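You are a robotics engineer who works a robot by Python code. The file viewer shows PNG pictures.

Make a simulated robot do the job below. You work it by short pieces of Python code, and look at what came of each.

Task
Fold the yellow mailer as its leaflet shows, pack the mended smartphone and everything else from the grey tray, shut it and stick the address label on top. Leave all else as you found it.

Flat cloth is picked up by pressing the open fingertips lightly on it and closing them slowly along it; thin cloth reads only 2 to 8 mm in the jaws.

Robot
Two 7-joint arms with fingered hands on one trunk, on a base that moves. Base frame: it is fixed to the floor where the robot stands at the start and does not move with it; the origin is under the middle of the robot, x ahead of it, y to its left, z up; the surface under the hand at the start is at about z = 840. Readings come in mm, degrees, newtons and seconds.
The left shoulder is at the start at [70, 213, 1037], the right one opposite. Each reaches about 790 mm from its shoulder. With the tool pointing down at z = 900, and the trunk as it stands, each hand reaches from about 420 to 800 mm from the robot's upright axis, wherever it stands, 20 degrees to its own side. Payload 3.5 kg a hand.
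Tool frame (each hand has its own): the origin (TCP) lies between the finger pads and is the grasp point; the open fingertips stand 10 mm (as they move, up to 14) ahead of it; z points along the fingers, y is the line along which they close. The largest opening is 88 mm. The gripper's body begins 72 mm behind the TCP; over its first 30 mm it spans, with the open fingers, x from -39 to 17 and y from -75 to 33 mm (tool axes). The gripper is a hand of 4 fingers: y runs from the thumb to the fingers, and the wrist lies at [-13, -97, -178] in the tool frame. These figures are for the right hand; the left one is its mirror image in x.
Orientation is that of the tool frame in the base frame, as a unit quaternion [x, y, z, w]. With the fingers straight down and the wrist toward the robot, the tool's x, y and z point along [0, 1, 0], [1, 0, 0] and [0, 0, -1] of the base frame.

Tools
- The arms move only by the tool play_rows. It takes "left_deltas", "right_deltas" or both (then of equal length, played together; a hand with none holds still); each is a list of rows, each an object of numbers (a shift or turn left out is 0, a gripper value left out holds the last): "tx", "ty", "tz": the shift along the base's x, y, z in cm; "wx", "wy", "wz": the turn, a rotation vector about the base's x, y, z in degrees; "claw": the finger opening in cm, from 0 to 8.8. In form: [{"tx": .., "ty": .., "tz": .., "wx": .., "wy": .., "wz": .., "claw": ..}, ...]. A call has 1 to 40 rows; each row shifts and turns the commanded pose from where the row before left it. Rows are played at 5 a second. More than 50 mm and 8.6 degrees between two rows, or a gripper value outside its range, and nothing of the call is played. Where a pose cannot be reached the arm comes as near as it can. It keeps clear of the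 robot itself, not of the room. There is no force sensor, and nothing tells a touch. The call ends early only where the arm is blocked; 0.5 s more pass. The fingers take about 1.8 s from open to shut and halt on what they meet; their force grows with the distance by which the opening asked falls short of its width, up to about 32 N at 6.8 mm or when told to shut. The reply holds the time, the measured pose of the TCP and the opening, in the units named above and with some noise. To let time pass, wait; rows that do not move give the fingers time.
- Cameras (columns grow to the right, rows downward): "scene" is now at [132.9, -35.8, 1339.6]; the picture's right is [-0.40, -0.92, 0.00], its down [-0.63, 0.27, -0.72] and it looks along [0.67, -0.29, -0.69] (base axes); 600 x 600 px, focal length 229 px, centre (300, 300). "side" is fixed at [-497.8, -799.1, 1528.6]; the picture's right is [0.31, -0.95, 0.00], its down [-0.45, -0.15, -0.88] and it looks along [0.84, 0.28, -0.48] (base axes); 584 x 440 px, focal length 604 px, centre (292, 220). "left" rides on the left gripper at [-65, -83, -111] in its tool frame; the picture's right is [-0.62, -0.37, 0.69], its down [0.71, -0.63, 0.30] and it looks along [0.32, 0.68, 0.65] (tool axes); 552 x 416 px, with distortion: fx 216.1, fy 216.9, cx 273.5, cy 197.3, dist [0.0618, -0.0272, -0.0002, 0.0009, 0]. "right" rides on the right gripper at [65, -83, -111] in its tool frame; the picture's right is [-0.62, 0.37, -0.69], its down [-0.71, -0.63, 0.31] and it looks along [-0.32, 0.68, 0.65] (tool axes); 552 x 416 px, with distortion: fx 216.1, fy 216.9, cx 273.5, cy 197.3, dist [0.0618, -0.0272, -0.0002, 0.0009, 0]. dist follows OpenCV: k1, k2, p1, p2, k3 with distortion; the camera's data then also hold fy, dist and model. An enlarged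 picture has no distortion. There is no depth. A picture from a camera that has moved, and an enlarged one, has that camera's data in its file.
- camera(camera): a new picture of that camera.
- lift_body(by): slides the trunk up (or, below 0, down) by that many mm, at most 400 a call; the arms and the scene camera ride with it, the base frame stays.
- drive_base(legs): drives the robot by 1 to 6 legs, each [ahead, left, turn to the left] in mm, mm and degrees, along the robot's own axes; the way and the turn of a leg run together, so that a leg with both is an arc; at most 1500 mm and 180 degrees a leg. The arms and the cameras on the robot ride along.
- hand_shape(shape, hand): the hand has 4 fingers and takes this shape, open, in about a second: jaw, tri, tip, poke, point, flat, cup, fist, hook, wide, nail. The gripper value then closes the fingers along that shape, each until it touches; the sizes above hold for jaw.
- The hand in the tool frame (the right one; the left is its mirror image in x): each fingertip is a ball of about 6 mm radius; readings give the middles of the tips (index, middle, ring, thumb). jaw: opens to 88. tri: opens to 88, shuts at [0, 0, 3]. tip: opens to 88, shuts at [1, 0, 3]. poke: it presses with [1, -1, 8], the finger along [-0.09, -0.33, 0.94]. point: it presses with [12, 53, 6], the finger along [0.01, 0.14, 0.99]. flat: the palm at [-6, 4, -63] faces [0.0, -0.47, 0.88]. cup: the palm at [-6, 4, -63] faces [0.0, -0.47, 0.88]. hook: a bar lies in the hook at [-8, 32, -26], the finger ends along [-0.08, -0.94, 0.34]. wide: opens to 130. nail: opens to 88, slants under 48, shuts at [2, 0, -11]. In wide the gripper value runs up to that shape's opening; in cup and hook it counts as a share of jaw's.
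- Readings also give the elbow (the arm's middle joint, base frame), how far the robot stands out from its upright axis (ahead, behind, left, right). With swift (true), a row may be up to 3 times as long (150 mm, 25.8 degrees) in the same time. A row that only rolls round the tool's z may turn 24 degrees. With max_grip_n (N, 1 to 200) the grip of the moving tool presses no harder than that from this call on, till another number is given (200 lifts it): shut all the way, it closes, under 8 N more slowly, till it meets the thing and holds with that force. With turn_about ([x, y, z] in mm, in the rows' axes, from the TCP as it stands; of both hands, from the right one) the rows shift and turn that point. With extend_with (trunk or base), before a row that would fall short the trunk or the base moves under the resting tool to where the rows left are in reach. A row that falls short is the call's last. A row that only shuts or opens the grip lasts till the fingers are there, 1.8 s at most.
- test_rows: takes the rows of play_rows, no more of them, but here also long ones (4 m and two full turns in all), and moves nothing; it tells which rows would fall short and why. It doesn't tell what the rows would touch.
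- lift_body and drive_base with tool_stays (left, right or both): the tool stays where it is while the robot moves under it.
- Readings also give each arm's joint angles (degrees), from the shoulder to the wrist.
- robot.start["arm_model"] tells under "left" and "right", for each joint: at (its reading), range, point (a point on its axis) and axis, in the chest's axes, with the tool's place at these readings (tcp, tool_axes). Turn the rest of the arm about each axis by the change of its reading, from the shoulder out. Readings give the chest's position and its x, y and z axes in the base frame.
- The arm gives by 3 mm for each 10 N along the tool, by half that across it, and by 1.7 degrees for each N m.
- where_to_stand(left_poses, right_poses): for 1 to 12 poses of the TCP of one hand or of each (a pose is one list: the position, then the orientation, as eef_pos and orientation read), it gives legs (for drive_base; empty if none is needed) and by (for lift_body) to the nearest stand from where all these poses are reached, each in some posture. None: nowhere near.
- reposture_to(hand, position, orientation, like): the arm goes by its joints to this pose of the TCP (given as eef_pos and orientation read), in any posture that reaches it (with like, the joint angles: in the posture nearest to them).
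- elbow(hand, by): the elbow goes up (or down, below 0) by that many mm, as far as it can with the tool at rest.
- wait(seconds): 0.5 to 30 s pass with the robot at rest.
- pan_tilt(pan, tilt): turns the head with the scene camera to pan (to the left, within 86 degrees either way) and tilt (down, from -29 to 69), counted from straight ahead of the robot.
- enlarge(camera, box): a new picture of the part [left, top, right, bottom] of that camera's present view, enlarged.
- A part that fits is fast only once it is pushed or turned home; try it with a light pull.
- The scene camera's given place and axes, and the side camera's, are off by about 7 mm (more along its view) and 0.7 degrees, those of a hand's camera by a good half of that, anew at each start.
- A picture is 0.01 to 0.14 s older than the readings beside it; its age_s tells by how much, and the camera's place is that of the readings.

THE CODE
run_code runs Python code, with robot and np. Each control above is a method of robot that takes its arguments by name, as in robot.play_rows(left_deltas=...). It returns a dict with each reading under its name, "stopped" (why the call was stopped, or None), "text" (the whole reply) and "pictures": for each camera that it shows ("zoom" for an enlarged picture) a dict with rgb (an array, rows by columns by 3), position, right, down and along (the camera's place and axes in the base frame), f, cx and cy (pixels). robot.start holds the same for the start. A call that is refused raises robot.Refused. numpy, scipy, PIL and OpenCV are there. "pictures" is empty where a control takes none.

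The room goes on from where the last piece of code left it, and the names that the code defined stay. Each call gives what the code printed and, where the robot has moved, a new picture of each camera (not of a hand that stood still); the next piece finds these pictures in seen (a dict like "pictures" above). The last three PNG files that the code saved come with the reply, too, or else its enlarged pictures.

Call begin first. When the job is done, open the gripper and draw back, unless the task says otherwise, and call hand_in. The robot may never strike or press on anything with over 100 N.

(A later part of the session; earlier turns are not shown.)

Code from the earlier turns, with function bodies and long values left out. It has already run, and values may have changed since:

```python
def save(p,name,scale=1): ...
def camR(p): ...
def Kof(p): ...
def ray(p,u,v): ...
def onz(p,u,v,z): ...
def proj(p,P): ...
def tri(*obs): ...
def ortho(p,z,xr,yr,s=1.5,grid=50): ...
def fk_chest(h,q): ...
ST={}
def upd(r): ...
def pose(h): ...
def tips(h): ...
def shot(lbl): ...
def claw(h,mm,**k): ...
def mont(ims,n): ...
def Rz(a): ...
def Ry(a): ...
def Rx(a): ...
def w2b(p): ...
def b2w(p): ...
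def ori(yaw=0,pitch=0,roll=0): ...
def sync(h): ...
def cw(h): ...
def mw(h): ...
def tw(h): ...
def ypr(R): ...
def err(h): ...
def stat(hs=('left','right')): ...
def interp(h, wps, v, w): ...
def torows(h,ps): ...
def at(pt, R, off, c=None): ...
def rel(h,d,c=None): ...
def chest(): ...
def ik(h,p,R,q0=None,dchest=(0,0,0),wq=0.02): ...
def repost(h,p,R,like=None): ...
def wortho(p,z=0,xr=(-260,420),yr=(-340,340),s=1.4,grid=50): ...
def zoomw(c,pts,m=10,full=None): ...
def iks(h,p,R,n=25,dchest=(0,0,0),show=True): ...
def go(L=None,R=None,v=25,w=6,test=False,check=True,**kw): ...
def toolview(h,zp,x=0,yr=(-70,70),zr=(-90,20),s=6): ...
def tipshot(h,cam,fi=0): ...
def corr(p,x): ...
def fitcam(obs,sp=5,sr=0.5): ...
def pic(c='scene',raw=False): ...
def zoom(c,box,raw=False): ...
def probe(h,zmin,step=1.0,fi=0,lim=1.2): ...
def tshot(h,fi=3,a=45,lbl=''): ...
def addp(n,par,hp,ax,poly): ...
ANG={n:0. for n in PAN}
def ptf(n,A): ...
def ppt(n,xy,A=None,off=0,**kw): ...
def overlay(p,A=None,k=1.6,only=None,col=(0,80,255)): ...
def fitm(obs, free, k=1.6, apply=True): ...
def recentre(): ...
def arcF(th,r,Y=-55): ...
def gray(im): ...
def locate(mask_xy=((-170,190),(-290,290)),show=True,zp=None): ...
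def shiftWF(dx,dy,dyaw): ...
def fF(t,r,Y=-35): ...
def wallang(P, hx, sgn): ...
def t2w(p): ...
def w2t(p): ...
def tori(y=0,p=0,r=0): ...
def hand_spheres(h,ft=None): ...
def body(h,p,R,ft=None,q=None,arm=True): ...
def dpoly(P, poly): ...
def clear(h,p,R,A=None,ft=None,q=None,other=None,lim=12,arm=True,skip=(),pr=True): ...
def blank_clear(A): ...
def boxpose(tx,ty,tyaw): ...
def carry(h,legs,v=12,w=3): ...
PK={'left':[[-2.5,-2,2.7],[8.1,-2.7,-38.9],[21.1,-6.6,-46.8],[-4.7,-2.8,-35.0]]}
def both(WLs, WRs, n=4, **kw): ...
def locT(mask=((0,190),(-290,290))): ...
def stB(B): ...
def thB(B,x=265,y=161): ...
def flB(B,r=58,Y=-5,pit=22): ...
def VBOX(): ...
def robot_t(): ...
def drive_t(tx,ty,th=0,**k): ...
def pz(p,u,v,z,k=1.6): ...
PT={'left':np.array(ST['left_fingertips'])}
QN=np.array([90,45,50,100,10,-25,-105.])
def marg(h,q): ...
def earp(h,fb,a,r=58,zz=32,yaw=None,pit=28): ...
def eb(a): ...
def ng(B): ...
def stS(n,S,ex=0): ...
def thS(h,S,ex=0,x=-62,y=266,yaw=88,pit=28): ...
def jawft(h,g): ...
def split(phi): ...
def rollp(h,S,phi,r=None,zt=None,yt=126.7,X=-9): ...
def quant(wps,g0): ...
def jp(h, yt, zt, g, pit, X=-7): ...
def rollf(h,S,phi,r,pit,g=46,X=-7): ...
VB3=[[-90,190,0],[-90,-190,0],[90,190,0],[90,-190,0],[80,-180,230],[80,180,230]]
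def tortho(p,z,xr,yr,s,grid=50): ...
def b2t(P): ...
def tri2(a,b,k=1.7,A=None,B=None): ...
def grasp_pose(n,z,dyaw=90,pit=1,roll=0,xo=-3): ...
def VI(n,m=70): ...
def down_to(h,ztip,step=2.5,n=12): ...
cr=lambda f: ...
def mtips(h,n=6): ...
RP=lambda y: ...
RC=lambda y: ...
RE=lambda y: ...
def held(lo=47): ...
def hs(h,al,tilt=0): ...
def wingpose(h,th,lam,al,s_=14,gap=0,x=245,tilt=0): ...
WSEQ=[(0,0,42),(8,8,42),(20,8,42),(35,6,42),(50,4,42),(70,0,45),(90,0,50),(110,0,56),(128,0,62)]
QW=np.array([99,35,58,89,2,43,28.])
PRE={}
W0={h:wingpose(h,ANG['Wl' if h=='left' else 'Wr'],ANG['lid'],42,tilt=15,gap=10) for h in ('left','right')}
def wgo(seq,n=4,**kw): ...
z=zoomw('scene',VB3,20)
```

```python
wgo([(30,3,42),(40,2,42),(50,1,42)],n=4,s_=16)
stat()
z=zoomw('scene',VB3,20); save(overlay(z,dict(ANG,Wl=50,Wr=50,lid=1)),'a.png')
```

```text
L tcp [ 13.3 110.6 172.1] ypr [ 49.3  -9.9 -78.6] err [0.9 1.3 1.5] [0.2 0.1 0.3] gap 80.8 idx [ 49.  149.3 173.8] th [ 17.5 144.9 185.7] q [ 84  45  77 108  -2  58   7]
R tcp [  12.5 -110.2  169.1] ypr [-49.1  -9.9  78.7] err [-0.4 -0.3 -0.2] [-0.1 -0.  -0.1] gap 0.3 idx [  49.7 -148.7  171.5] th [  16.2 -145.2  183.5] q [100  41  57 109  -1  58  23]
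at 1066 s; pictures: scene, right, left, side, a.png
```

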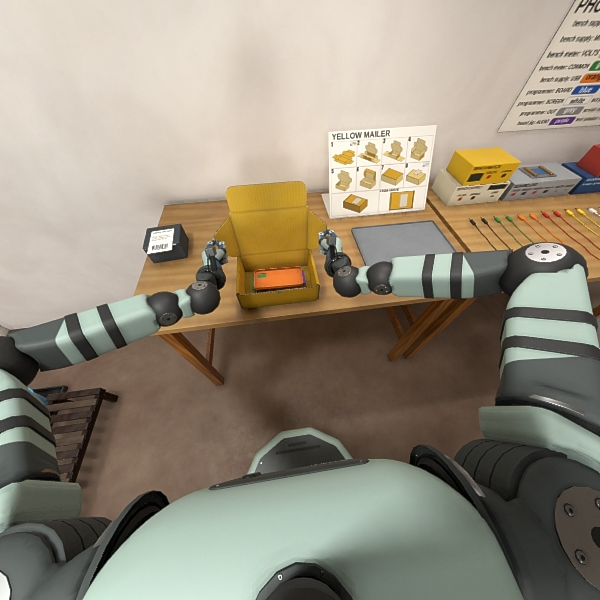

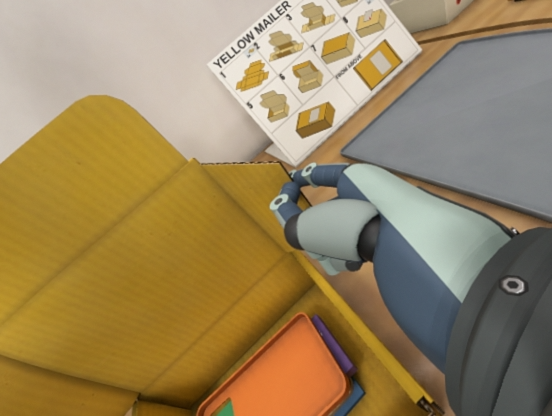

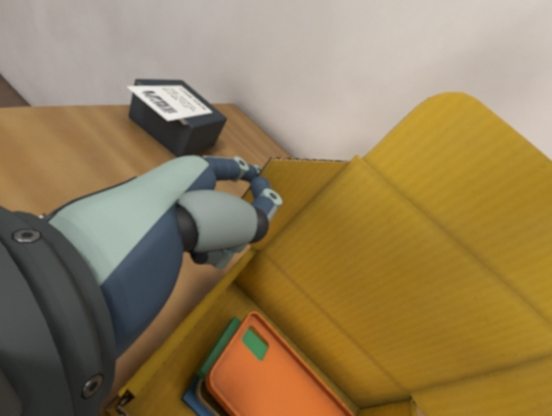

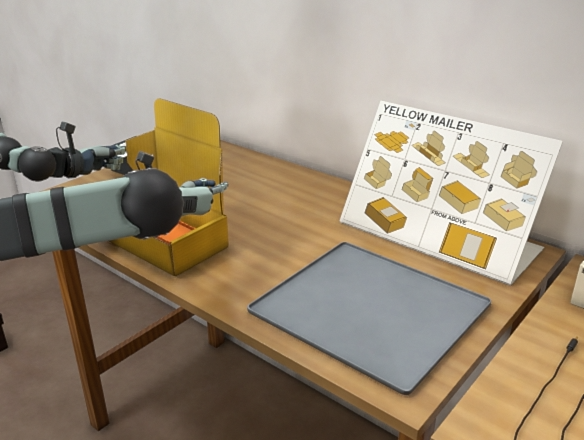

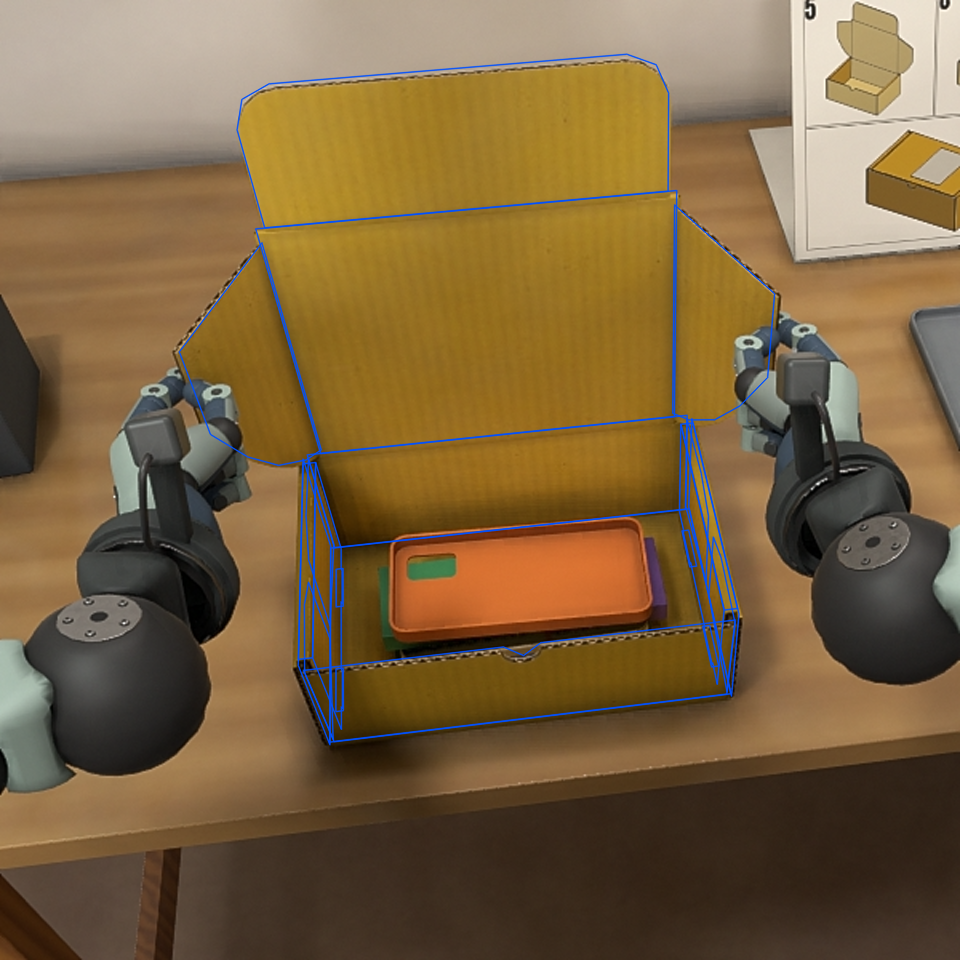

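```python
ANG['dx']=-2.5; ANG['dy']=1
SEQ=[(60,0,43),(70,0,45),(80,0,48),(90,0,51),(100,0,54),(110,0,57)]
for s in SEQ+[(128,0,62)]:
    a=wingpose('left',*s,tilt=15,s_=15); b=wingpose('right',*s,tilt=15,s_=15)
    clear('left',*a,A={'Wl':s[0],'Wr':s[0],'lid':s[1]},ft=PT['left'],lim=10,other=(b[0],b[1],PT['right']))
wgo(SEQ,n=3,s_=15)
stat()
z=zoomw('scene',VB3,20); save(overlay(z,dict(ANG,Wl=110,Wr=110,lid=0)),'a.png')
```

```text
[  3. 103. 171.] ik0 [ 84  45  76 111  -4  59   6] [(1, 'Wl', 'idxtip'), (7, 'Wl', 'idxDIP')]
[ -3.  96. 172.] ik0 [ 84  45  75 112  -5  58   6] [(1, 'Wl', 'idxtip'), (9, 'Wl', 'thtip')]
[ -9.  90. 172.] ik0 [ 84  46  75 112  -6  55   5] [(1, 'Wl', 'idxtip')]
[-13.  83. 173.] ik0 [ 84  47  75 112  -7  51   4] [(0, 'Wl', 'idxtip')]
[-15.  76. 173.] ik0 [ 84  47  75 112  -8  48   3] [(0, 'Wl', 'idxtip')]
[-16.  68. 174.] ik0 [ 83  47  75 111  -8  44   3] [(1, 'Wl', 'idxtip')]
[-12.  57. 174.] ik0 [ 83  46  76 108  -8  36   4] [(0, 'Wl', 'idxtip')]
L tcp [-13.1  71.1 174.6] ypr [ 34.2 -12.4 -81.7] err [2.5 2.6 0.8] [ 0.  -0.1  0.3] gap 0.2 idx [ 32.2 101.  174.5] th [ -0.3 104.1 185.9] q [ 85  46  73 111  -8  44   4]
R tcp [-15.4 -66.3 173.1] ypr [-33.8 -12.5  81.4] err [-0.6  0.5  0.6] [-0.3  0.2  0.2] gap 80.5 idx [ 29.5 -95.8 174. ] th [  -2.8 -100.   185.2] q [101  41  52 111 -15  44  16]
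at 1070 s; pictures: scene, right, left, side, a.png
```

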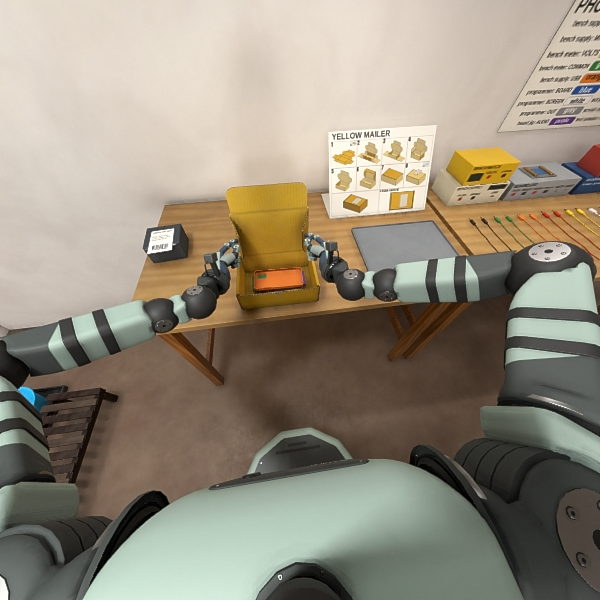

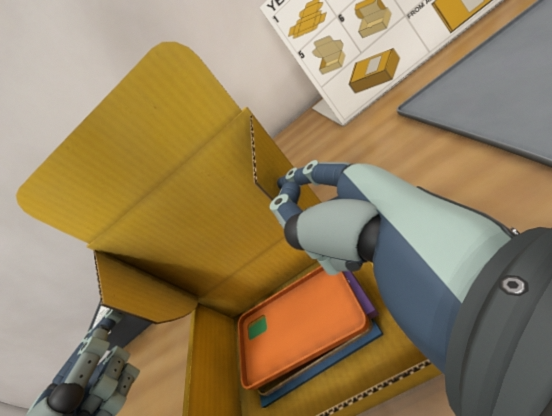

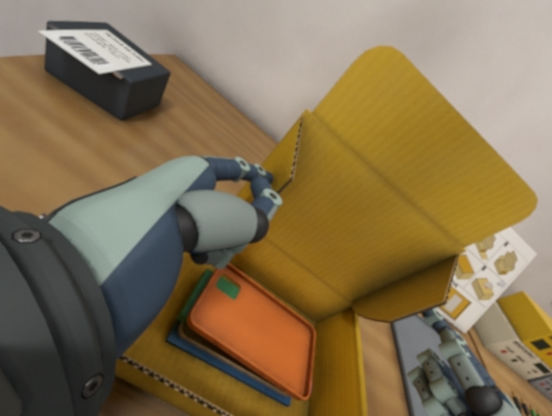

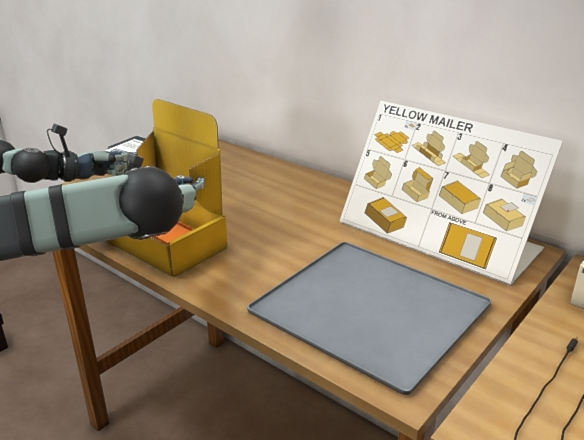

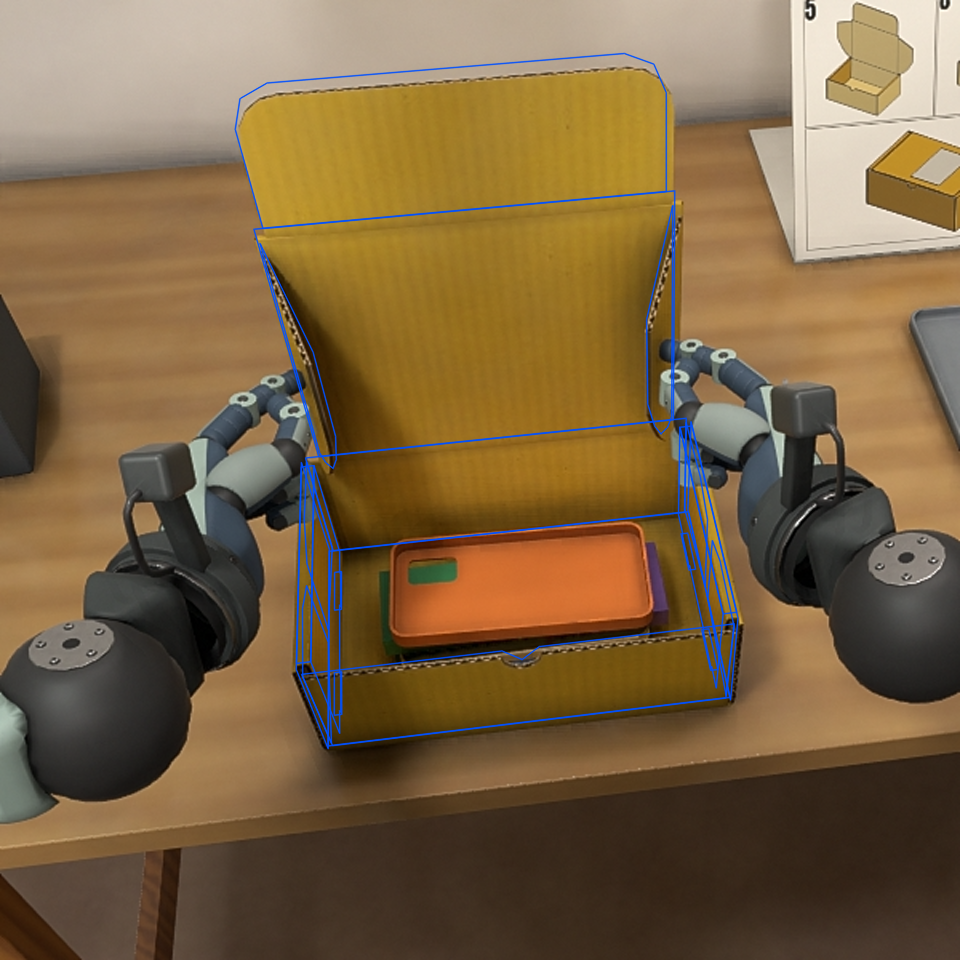

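```python
ANG['dx']=-5; ANG['dy']=0.5
def wgo2(seqL,seqR,n=4,**kw):
    both([wingpose('left',*s,tilt=15,**kw) for s in seqL],[wingpose('right',*s,tilt=15,**kw) for s in seqR],n=n)
wgo2([(120,0,60),(130,0,62)],[(118,0,60),(126,0,62)],n=3,s_=15)
stat()
zp=zoomw('scene',VB3,20); save(overlay(zp,dict(ANG,Wl=126,Wr=126,lid=0)),'b.png')
wgo([(115,0,58),(100,0,54),(90,0,51),(80,0,48),(70,0,46)],n=4,s_=15)
go(L=[rel('left',[-30,60,0])],R=[rel('right',[-30,-60,0])],v=15)
z=zoomw('scene',VB3,20); save(overlay(z,dict(ANG,Wl=90,Wr=90,lid=0)),'a.png')
```

```text
L tcp [-11.9  56.5 176. ] ypr [ 29.3 -13.  -82.7] err [1.5 2.  2. ] [ 0.2 -0.1  0.4] gap 0.2 idx [ 35.7  82.6 175.3] th [  3.5  88.6 186.6] q [ 85  46  73 108  -8  37   5]
R tcp [-17.  -57.1 174.2] ypr [-29.  -13.3  82.4] err [-2.4 -0.1  1.4] [-0.3  0.3 -0.1] gap 80.5 idx [ 30.7 -81.3 172.4] th [ -1.6 -90.  185.5] q [101  41  51 109 -17  38  15]
at 1078 s; pictures: scene, right, left, side, b.png, a.png
```

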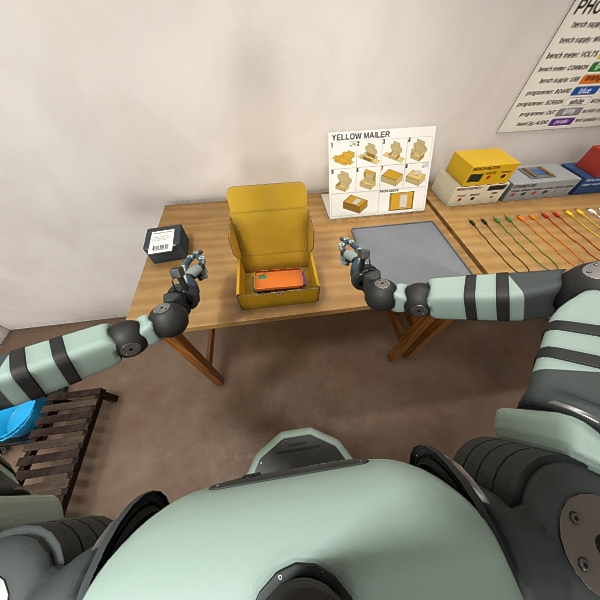

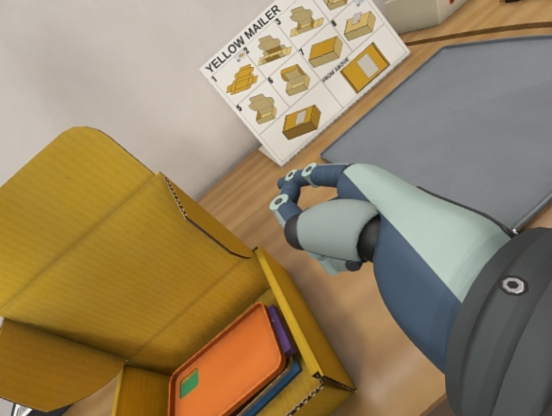

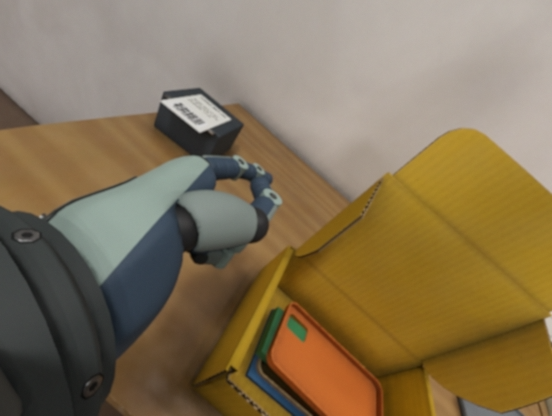

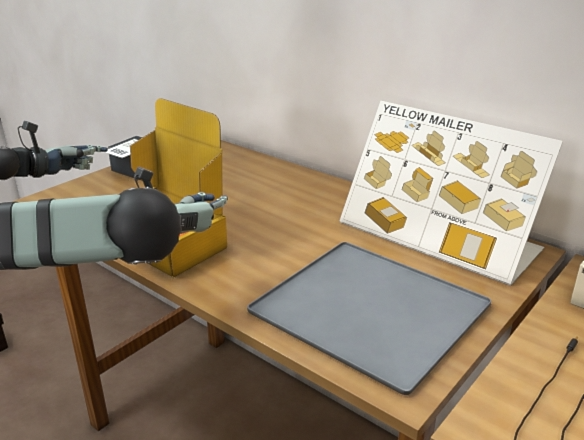

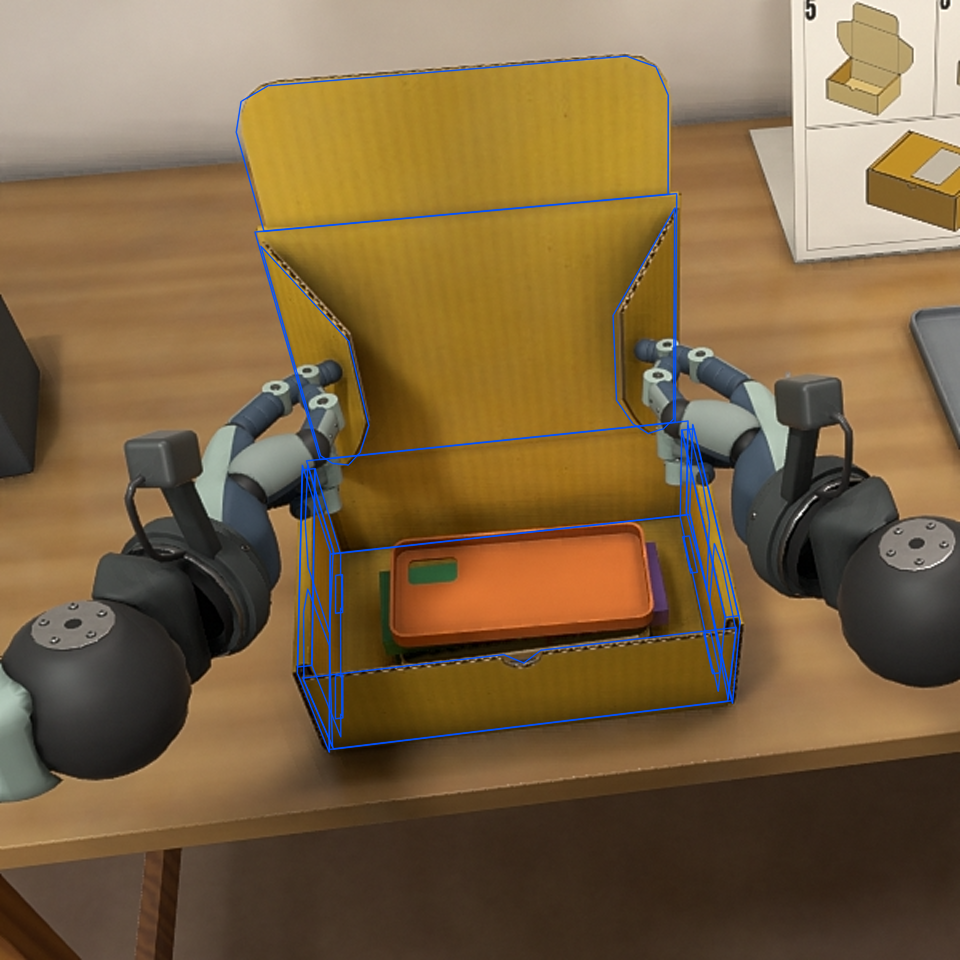

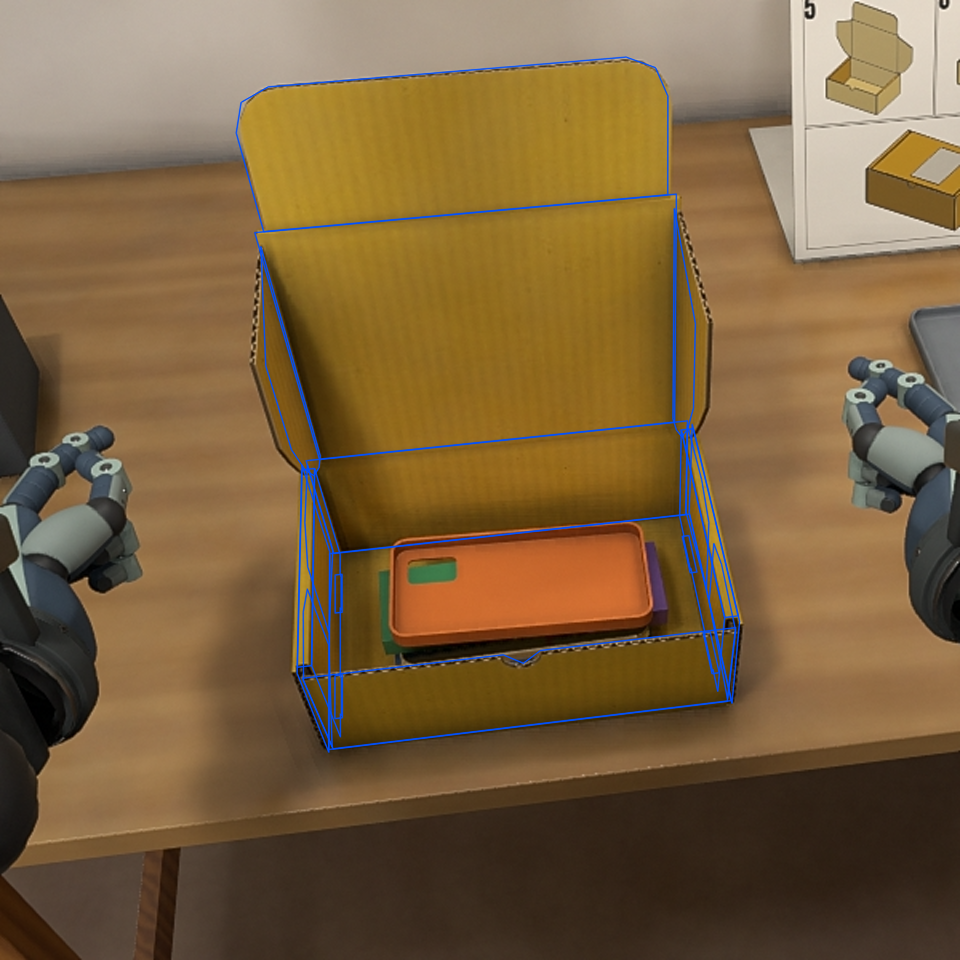

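```python
ANG.update(Wl=84,Wr=84,lid=0)
z=zoomw('scene',VB3,20)
save(z,'a.png',1.6)
print(b2w(chest()[0]))
```

```text
[-622.     3.4  322.7]
at 1078 s; pictures: a.png
```

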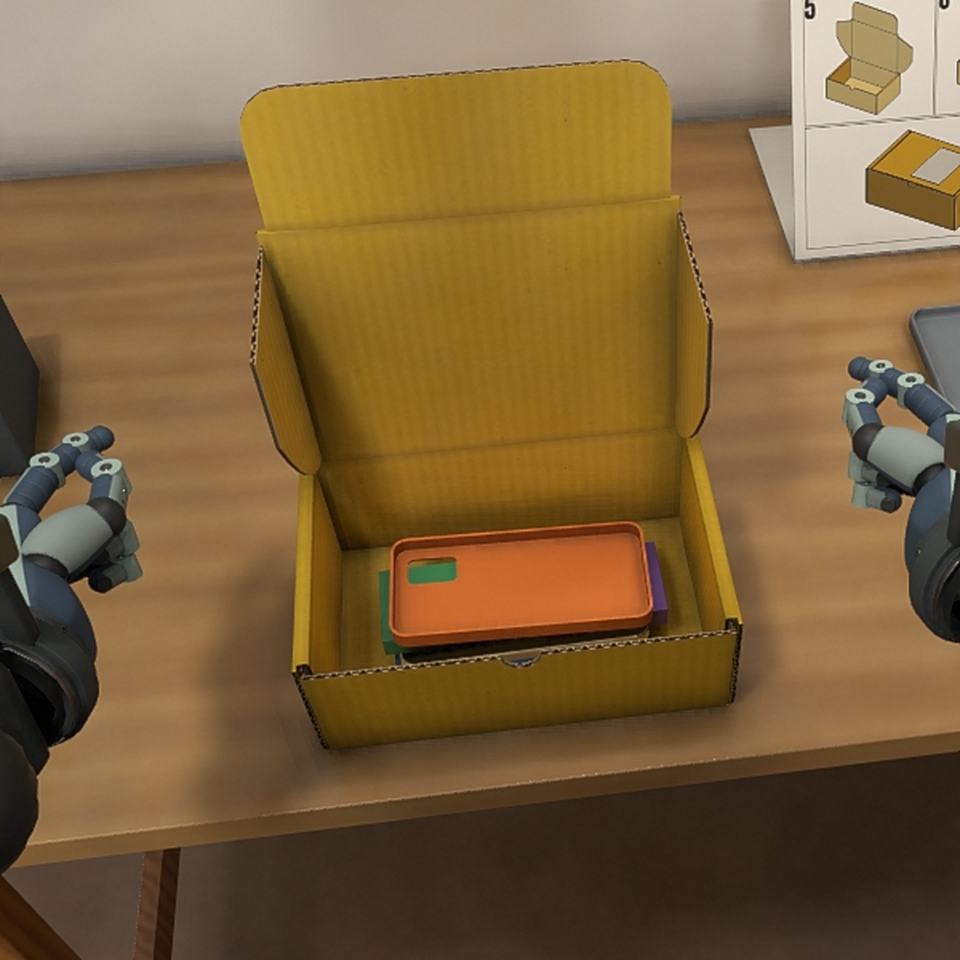

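```python
fitm([(z,'lid',(303,108),(258,232)),(z,'lid',(303,-108),(680,197)),(z,'Wl',(272,175.6),(252,364)),(z,'Wr',(272,-175.6),(711,321)),(z,'F',(-152.3,116),(301,679)),(z,'F',(-152.3,-116),(735,632)),(z,'F',(-76.2,116,-1.5),(330,748)),(z,'F',(-76.2,-116,-1.5),(730,704))],['dx','dy','dyaw','lid','Wl','Wr'])
def supp(x,lam,gap=0,al=35,tilt=0,Y=28): return at(ppt('lid',(x,Y),off=7.5+gap,lid=lam),hs('left',al,tilt),PT['left'][0])
def push(T,lam,r=54,gap=0,pit=15,yaw=20,Y=-8): return at(ppt('T',(303+r,Y),off=-7.5-gap,lid=lam,T=T),ori(yaw,pit),PK['right'][0])
TS=[(0,8,278,0),(20,8,278,0),(45,8,278,0),(70,8,276,0),(90,8,264,0),(105,6,248,0),(118,3,236,25),(130,0,232,45)]
ql=QW;qr=QN
for T,lam,x,g in TS:
    a=supp(x,lam,g); b=push(T,lam); A={'T':T,'lid':lam}
    print(T); ql=clear('left',*a,A=A,ft=PT['left'],q=ql,lim=12,other=(b[0],b[1],PK['right']))
    qr=clear('right',*b,A=A,ft=PK['right'],q=qr,lim=12); print('   ',marg('left',ql).round(),marg('right',qr).round())
```

```text
{'dx': -6.0, 'dy': -0.1, 'dyaw': -0.7, 'lid': -0.3, 'Wl': 83.9, 'Wr': 83.9} res [-0.1 -0.8 -0.3 -1.1  0.   0.2  0.2  1.   0.2 -1.1  0.3 -0.8  1.3  1.4 -1.6  1.4]
0
[ 27. -16. 191.] ik0 [95 10 57 90 -2 81 31] [(0, 'lid', 'idxtip')]
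[ 68. -11. 285.] ik0 [119   9  67  59  45  -4 -50] [(0, 'T', 'idxtip'), (7, 'T', 'idxDIP')]
    33.0 32.0
20
[ 27. -16. 191.] ik0 [95 10 57 90 -2 81 31] [(0, 'lid', 'idxtip')]
[ 49. -11. 283.] ik0 [121  12  68  67  46   0 -47] [(0, 'T', 'idxtip')]
    33.0 35.0
45
[ 27. -16. 191.] ik0 [95 10 57 90 -2 81 31] [(0, 'lid', 'idxtip')]
[ 29. -10. 272.] ik0 [121  15  69  76  47   4 -43] [(0, 'T', 'idxtip')]
    33.0 37.0
70
[ 27. -16. 189.] ik0 [95 10 56 90 -2 81 31] [(0, 'lid', 'idxtip'), (36, 'OTHER idxtip', 'thIP')]
[ 15. -10. 252.] ik0 [120  17  69  82  46   8 -41] [(0, 'T', 'idxtip')]
    33.0 38.0
90
[ 28. -16. 177.] ik0 [94  9 54 89 -3 81 32] [(0, 'lid', 'idxtip'), (30, 'OTHER idxtip', 'thIP')]
[ 10. -10. 234.] ik0 [119  18  68  84  45  11 -40] [(0, 'T', 'idxtip')]
    32.0 39.0
105
[ 33. -16. 161.] ik0 [93  7 52 86 -4 80 33] [(0, 'lid', 'idxtip'), (34, 'OTHER idxtip', 'thIP')]
[ 16. -10. 222.] ik0 [117  17  68  83  44  11 -41] [(0, 'T', 'idxtip')]
    30.0 40.0
118
[ 12. -16. 150.] ik0 [93  7 50 90 -5 84 35] []
[ 27. -10. 213.] ik0 [116  16  67  81  42  11 -43] [(0, 'T', 'idxtip')]
    30.0 39.0
130
[ -3. -16. 149.] ik0 [94  7 49 93 -6 87 35] []
[ 38. -11. 205.] ik0 [114  15  66  77  40  10 -44] [(0, 'T', 'idxtip'), (12, 'T', 'idxDIP')]
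    28.0 38.0
at 1078 s; pictures: none, as the robot has not moved
```

```python
go(R=[rel('right',[-30,-200,100])])
upd(robot.hand_shape(shape='poke',hand='right'))
p=np.array([-40,-350,330.]);R=ori(20,15); q,e,_=ik('right',p,R,qr); print(q.round(0),e)
repost('right',p,R,q)
a=supp(278,8,0); b=push(0,ANG['lid'],gap=8)
go(L=[([-70,110,200],a[1]),([-50,-16,193],a[1]),(a[0]+[-10,0,0],a[1])],R=[([20,-100,340],R),([b[0][0],b[0][1],335],R)],v=20)
go(L=[a],R=[b],v=8)
stat()
z=zoomw('scene',VB3,20); save(overlay(z),'a.png')
save(zoomw('side',VB3,20),'b.png',1.5)
```

```text
[137.  61.  64.  82.  55. -17. -79.] 0.00779063400126451
L tcp [ 27.9 -14.5 192.8] ypr [ 55.    0.4 -90.2] err [1.  1.8 2. ] [ 0.2 -0.4  0. ] gap 80.8 idx [ 57.4  28.  205.4] th [ 24.4  19.6 207.1] q [ 40   1 121  85 -58  37 -84]
R tcp [105.8 -11.8 282.9] ypr [19.8 15.   0. ] err [ 0.4 -0.5 -1. ] [ 0.   0.1 -0.2] gap 0.0 idx [104.9 -10.3 280.7] th [ 93.1 -11.3 314.8] q [115   0  65  38  44 -12 -57]
at 1091 s; pictures: scene, right, left, side, a.png, b.png
```

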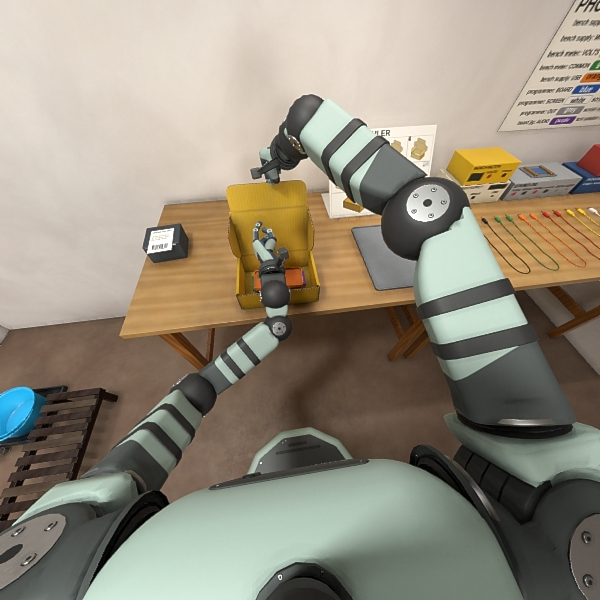

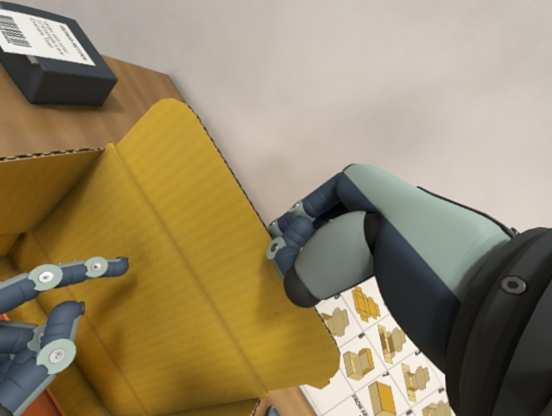

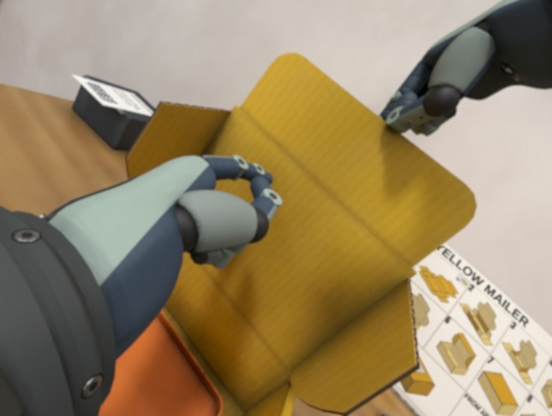

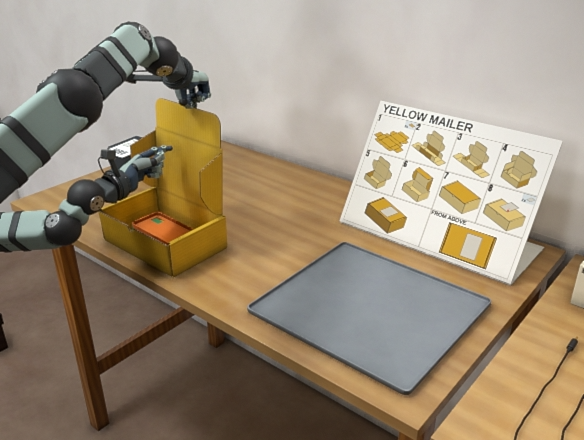

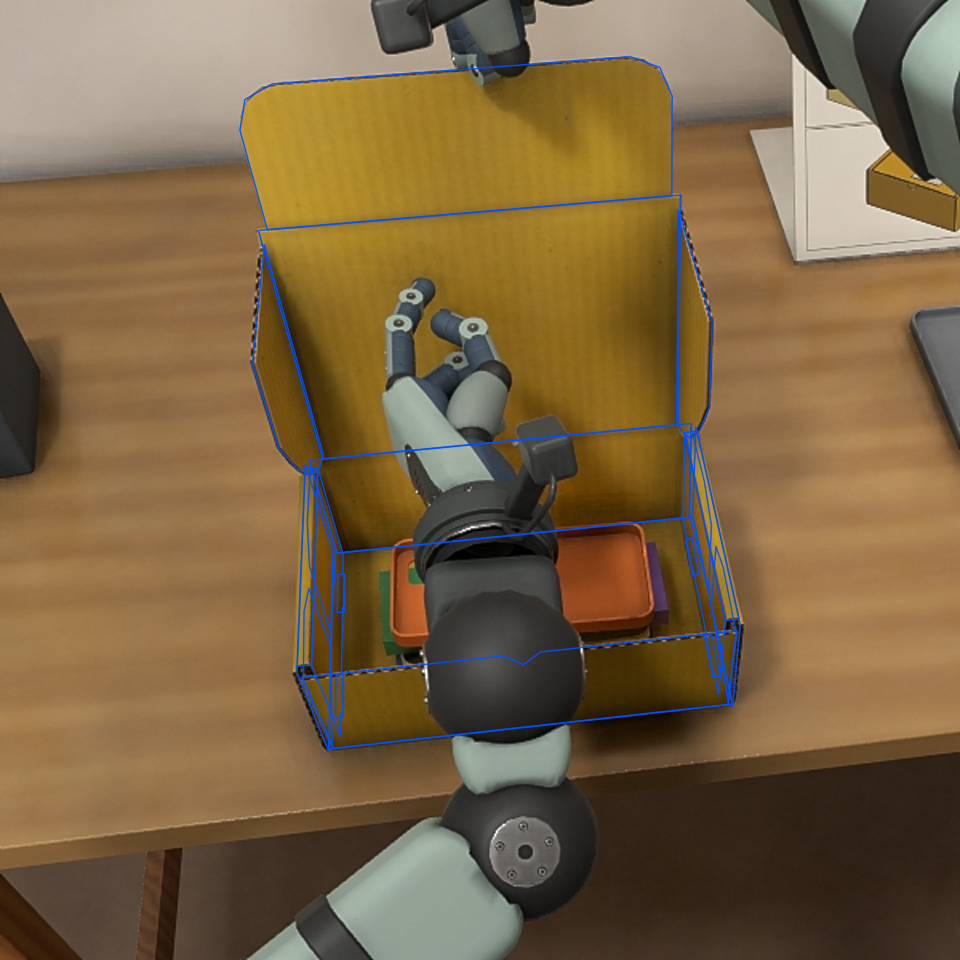

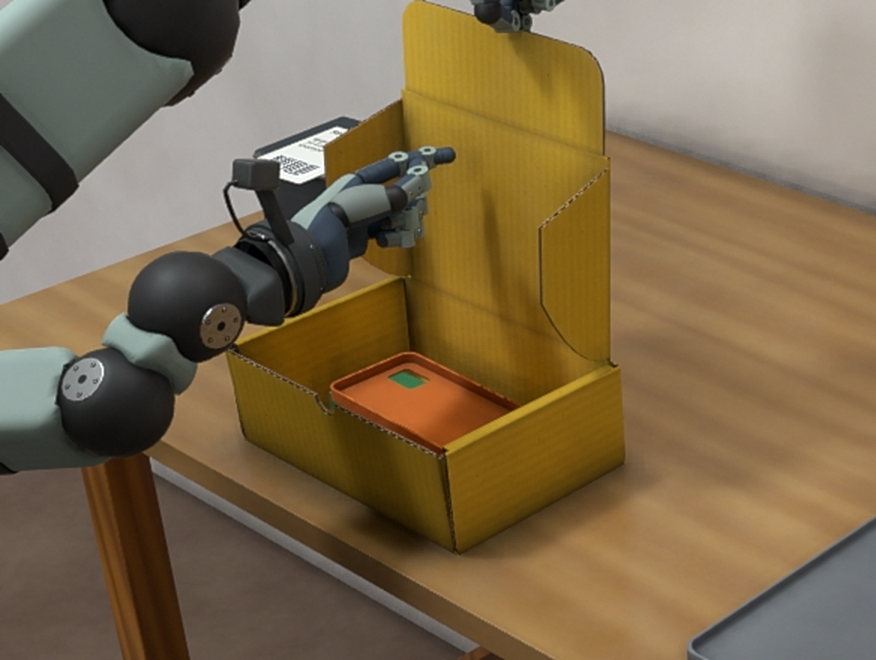

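```python
print(b2w(ST['left_elbow']),b2w(ST['right_elbow']))
go(R=[push(0,0),push(3,8)],v=5)
seq=[(15,8,278,0),(30,8,278,0),(45,8,278,0),(58,8,278,0),(70,8,276,0)]
both([supp(x,l,g) for T,l,x,g in seq],[push(T,l) for T,l,x,g in seq],n=3)
stat()
z=zoomw('scene',VB3,20); save(overlay(z,dict(ANG,T=70,lid=8)),'a.png')
save(zoomw('side',VB3,20),'b.png',1.5)
```

```text
[-354.2  195.1  102.5] [-281.8 -184.2  426.9]
L tcp [ 27.9 -13.5 190.5] ypr [ 55.6   0.  -90.2] err [0.8 2.8 1.7] [-0.1 -0.2  0.6] gap 0.0 idx [ 58.6  33.3 202.4] th [ 24.1  20.6 204.6] q [ 40   1 120  84 -58  37 -84]
R tcp [ 14.7  -7.3 256.8] ypr [19.7 15.3  0. ] err [-0.2  3.   4.4] [ 0.1 -0.3 -0.2] gap 0.0 idx [ 14.6  -5.8 254.6] th [  1.9  -6.8 288.6] q [120  17  71  82  48   9 -41]
at 1097 s; pictures: scene, right, left, side, a.png, b.png
```

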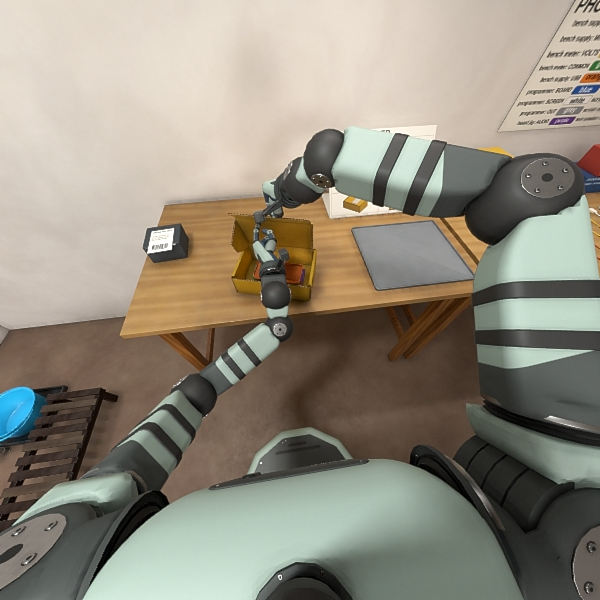

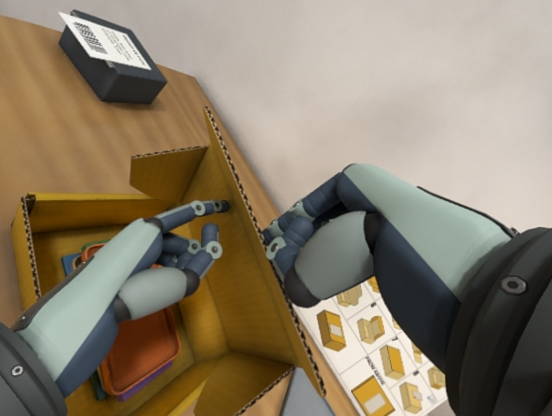

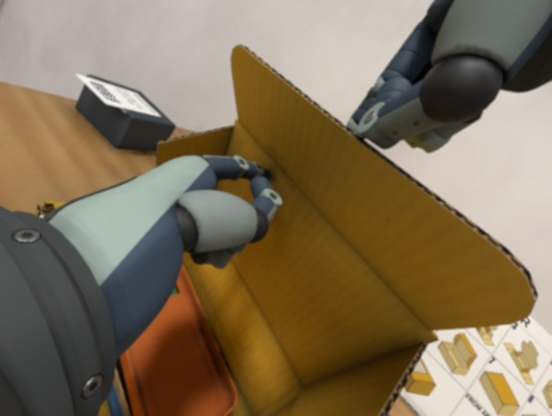

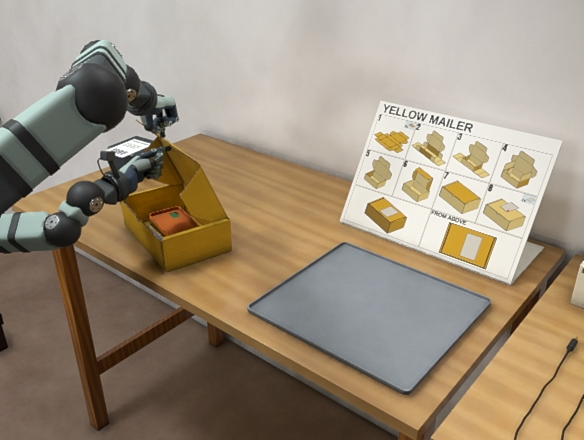

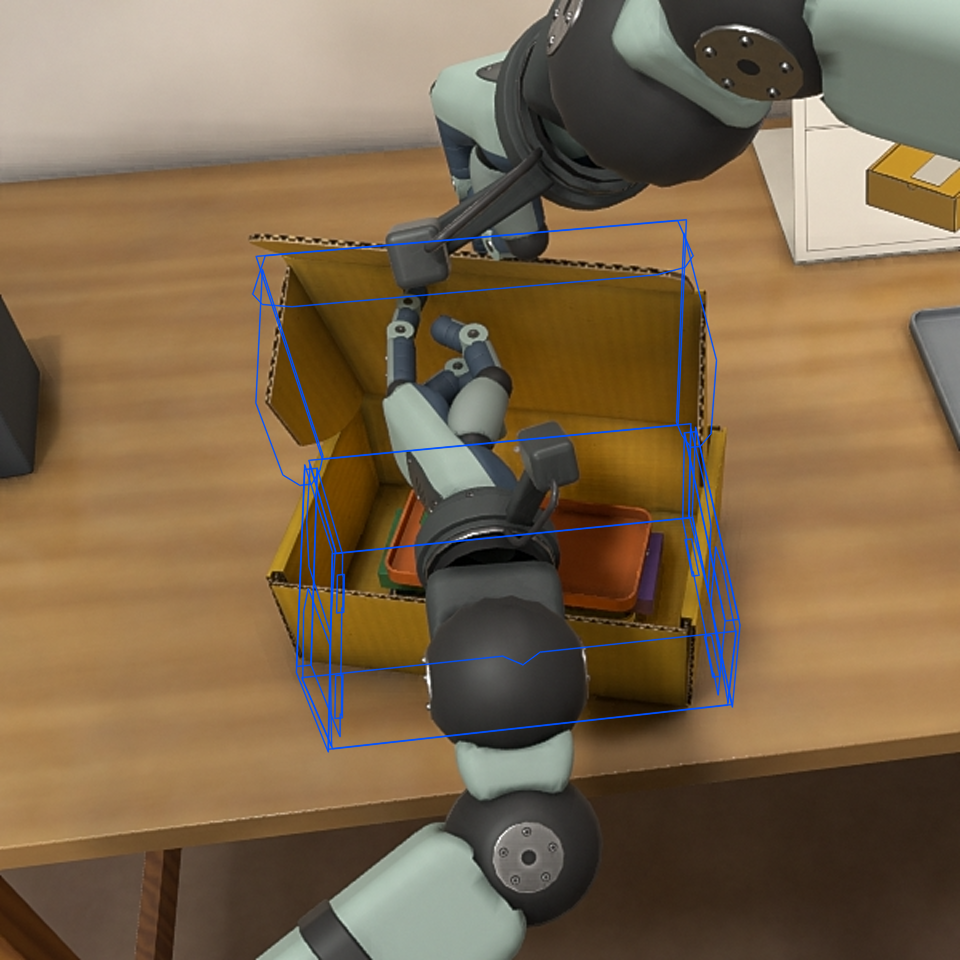

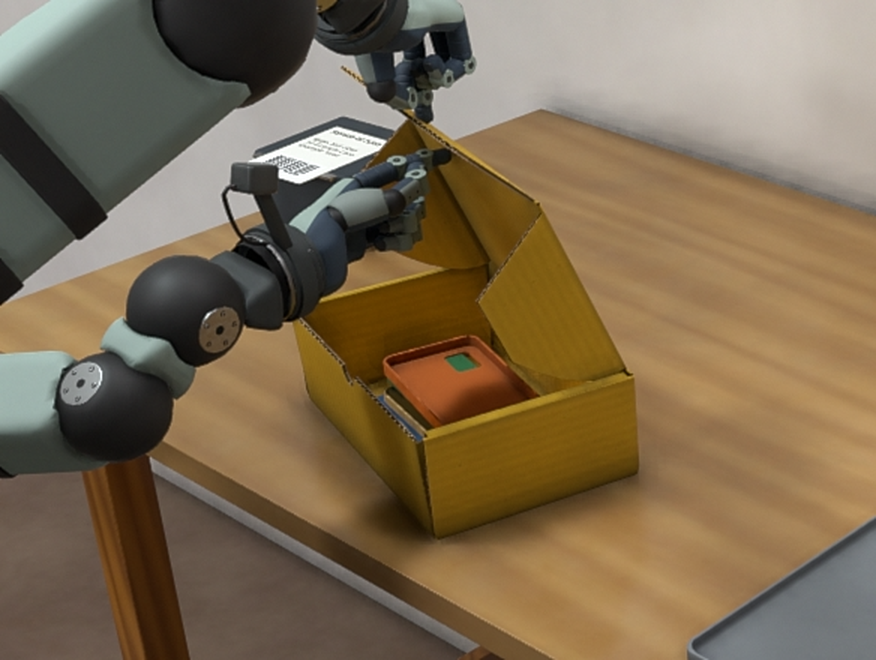

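```python
ANG.update(dx=35,dy=5,dyaw=-17,lid=28,T=25)
fitm([(z,'F',(-152.3,116),(275,586)),(z,'F',(-152.3,-116),(688,631)),(z,'F',(-76.2,116,-1.5),(303,657)),(z,'F',(-76.2,-116,-1.5),(686,704)),(z,'Wl',(272,175.6),(269,403)),(z,'T',(374,83.5),(275,238)),(z,'T',(374,-83.5),(668,272)),(z,'Wl',(295,107),(291,267))],['dx','dy','dyaw','lid','T','Wl'])
save(overlay(z),'a.png')
print(ppt('T',(357,0)),ppt('lid',(303,0)),ppt('lid',(154.3,0)))
```

```text
{'dx': 25.6, 'dy': -3.6, 'dyaw': -16.5, 'lid': 26.5, 'T': 24.2, 'Wl': 81.6} res [  2.2  -0.9   2.6  -0.2   5.1   3.3   2.    1.7  -0.3   1.1   3.1   0.4 -14.7  -1.7   3.4  -0.8]
[  9.1   1.3 252.9] [ 47.1 -10.  216.2] [103.1 -26.6  79.5]
at 1097 s; pictures: a.png
```

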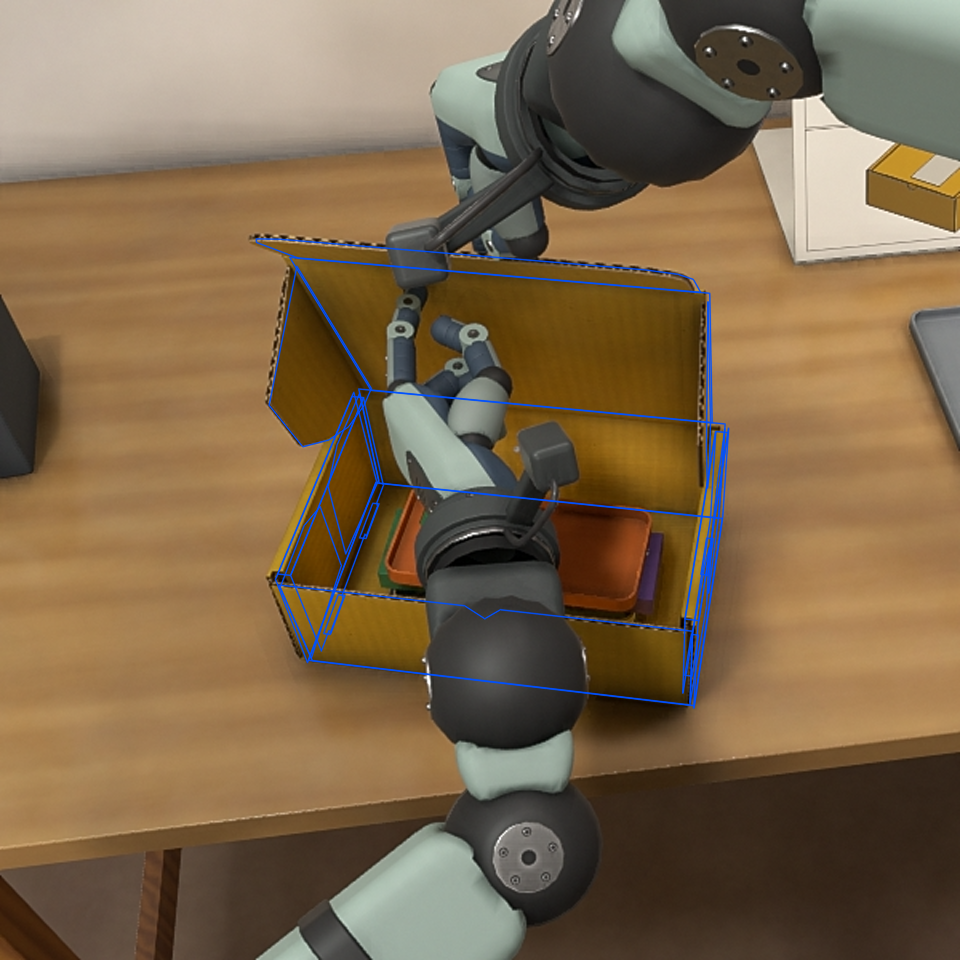

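```python
go(R=[push(T,l,Y=-3,r=52) for T,l in [(16,26.5),(8,26),(7,18),(6,10),(5,3),(3,-2)]],v=7)
go(R=[rel('right',[4,0,50])],L=[rel('left',[-80,0,0])],v=12)
go(R=[([40,-250,350],ori(20,15))],L=[([-80,250,220],cw('left')[1])],v=25)
ANG.update(lid=5,T=5)
z=zoomw('scene',VB3,40); save(overlay(z),'a.png')
```

```text
at 1107 s; pictures: scene, right, left, side, a.png
```

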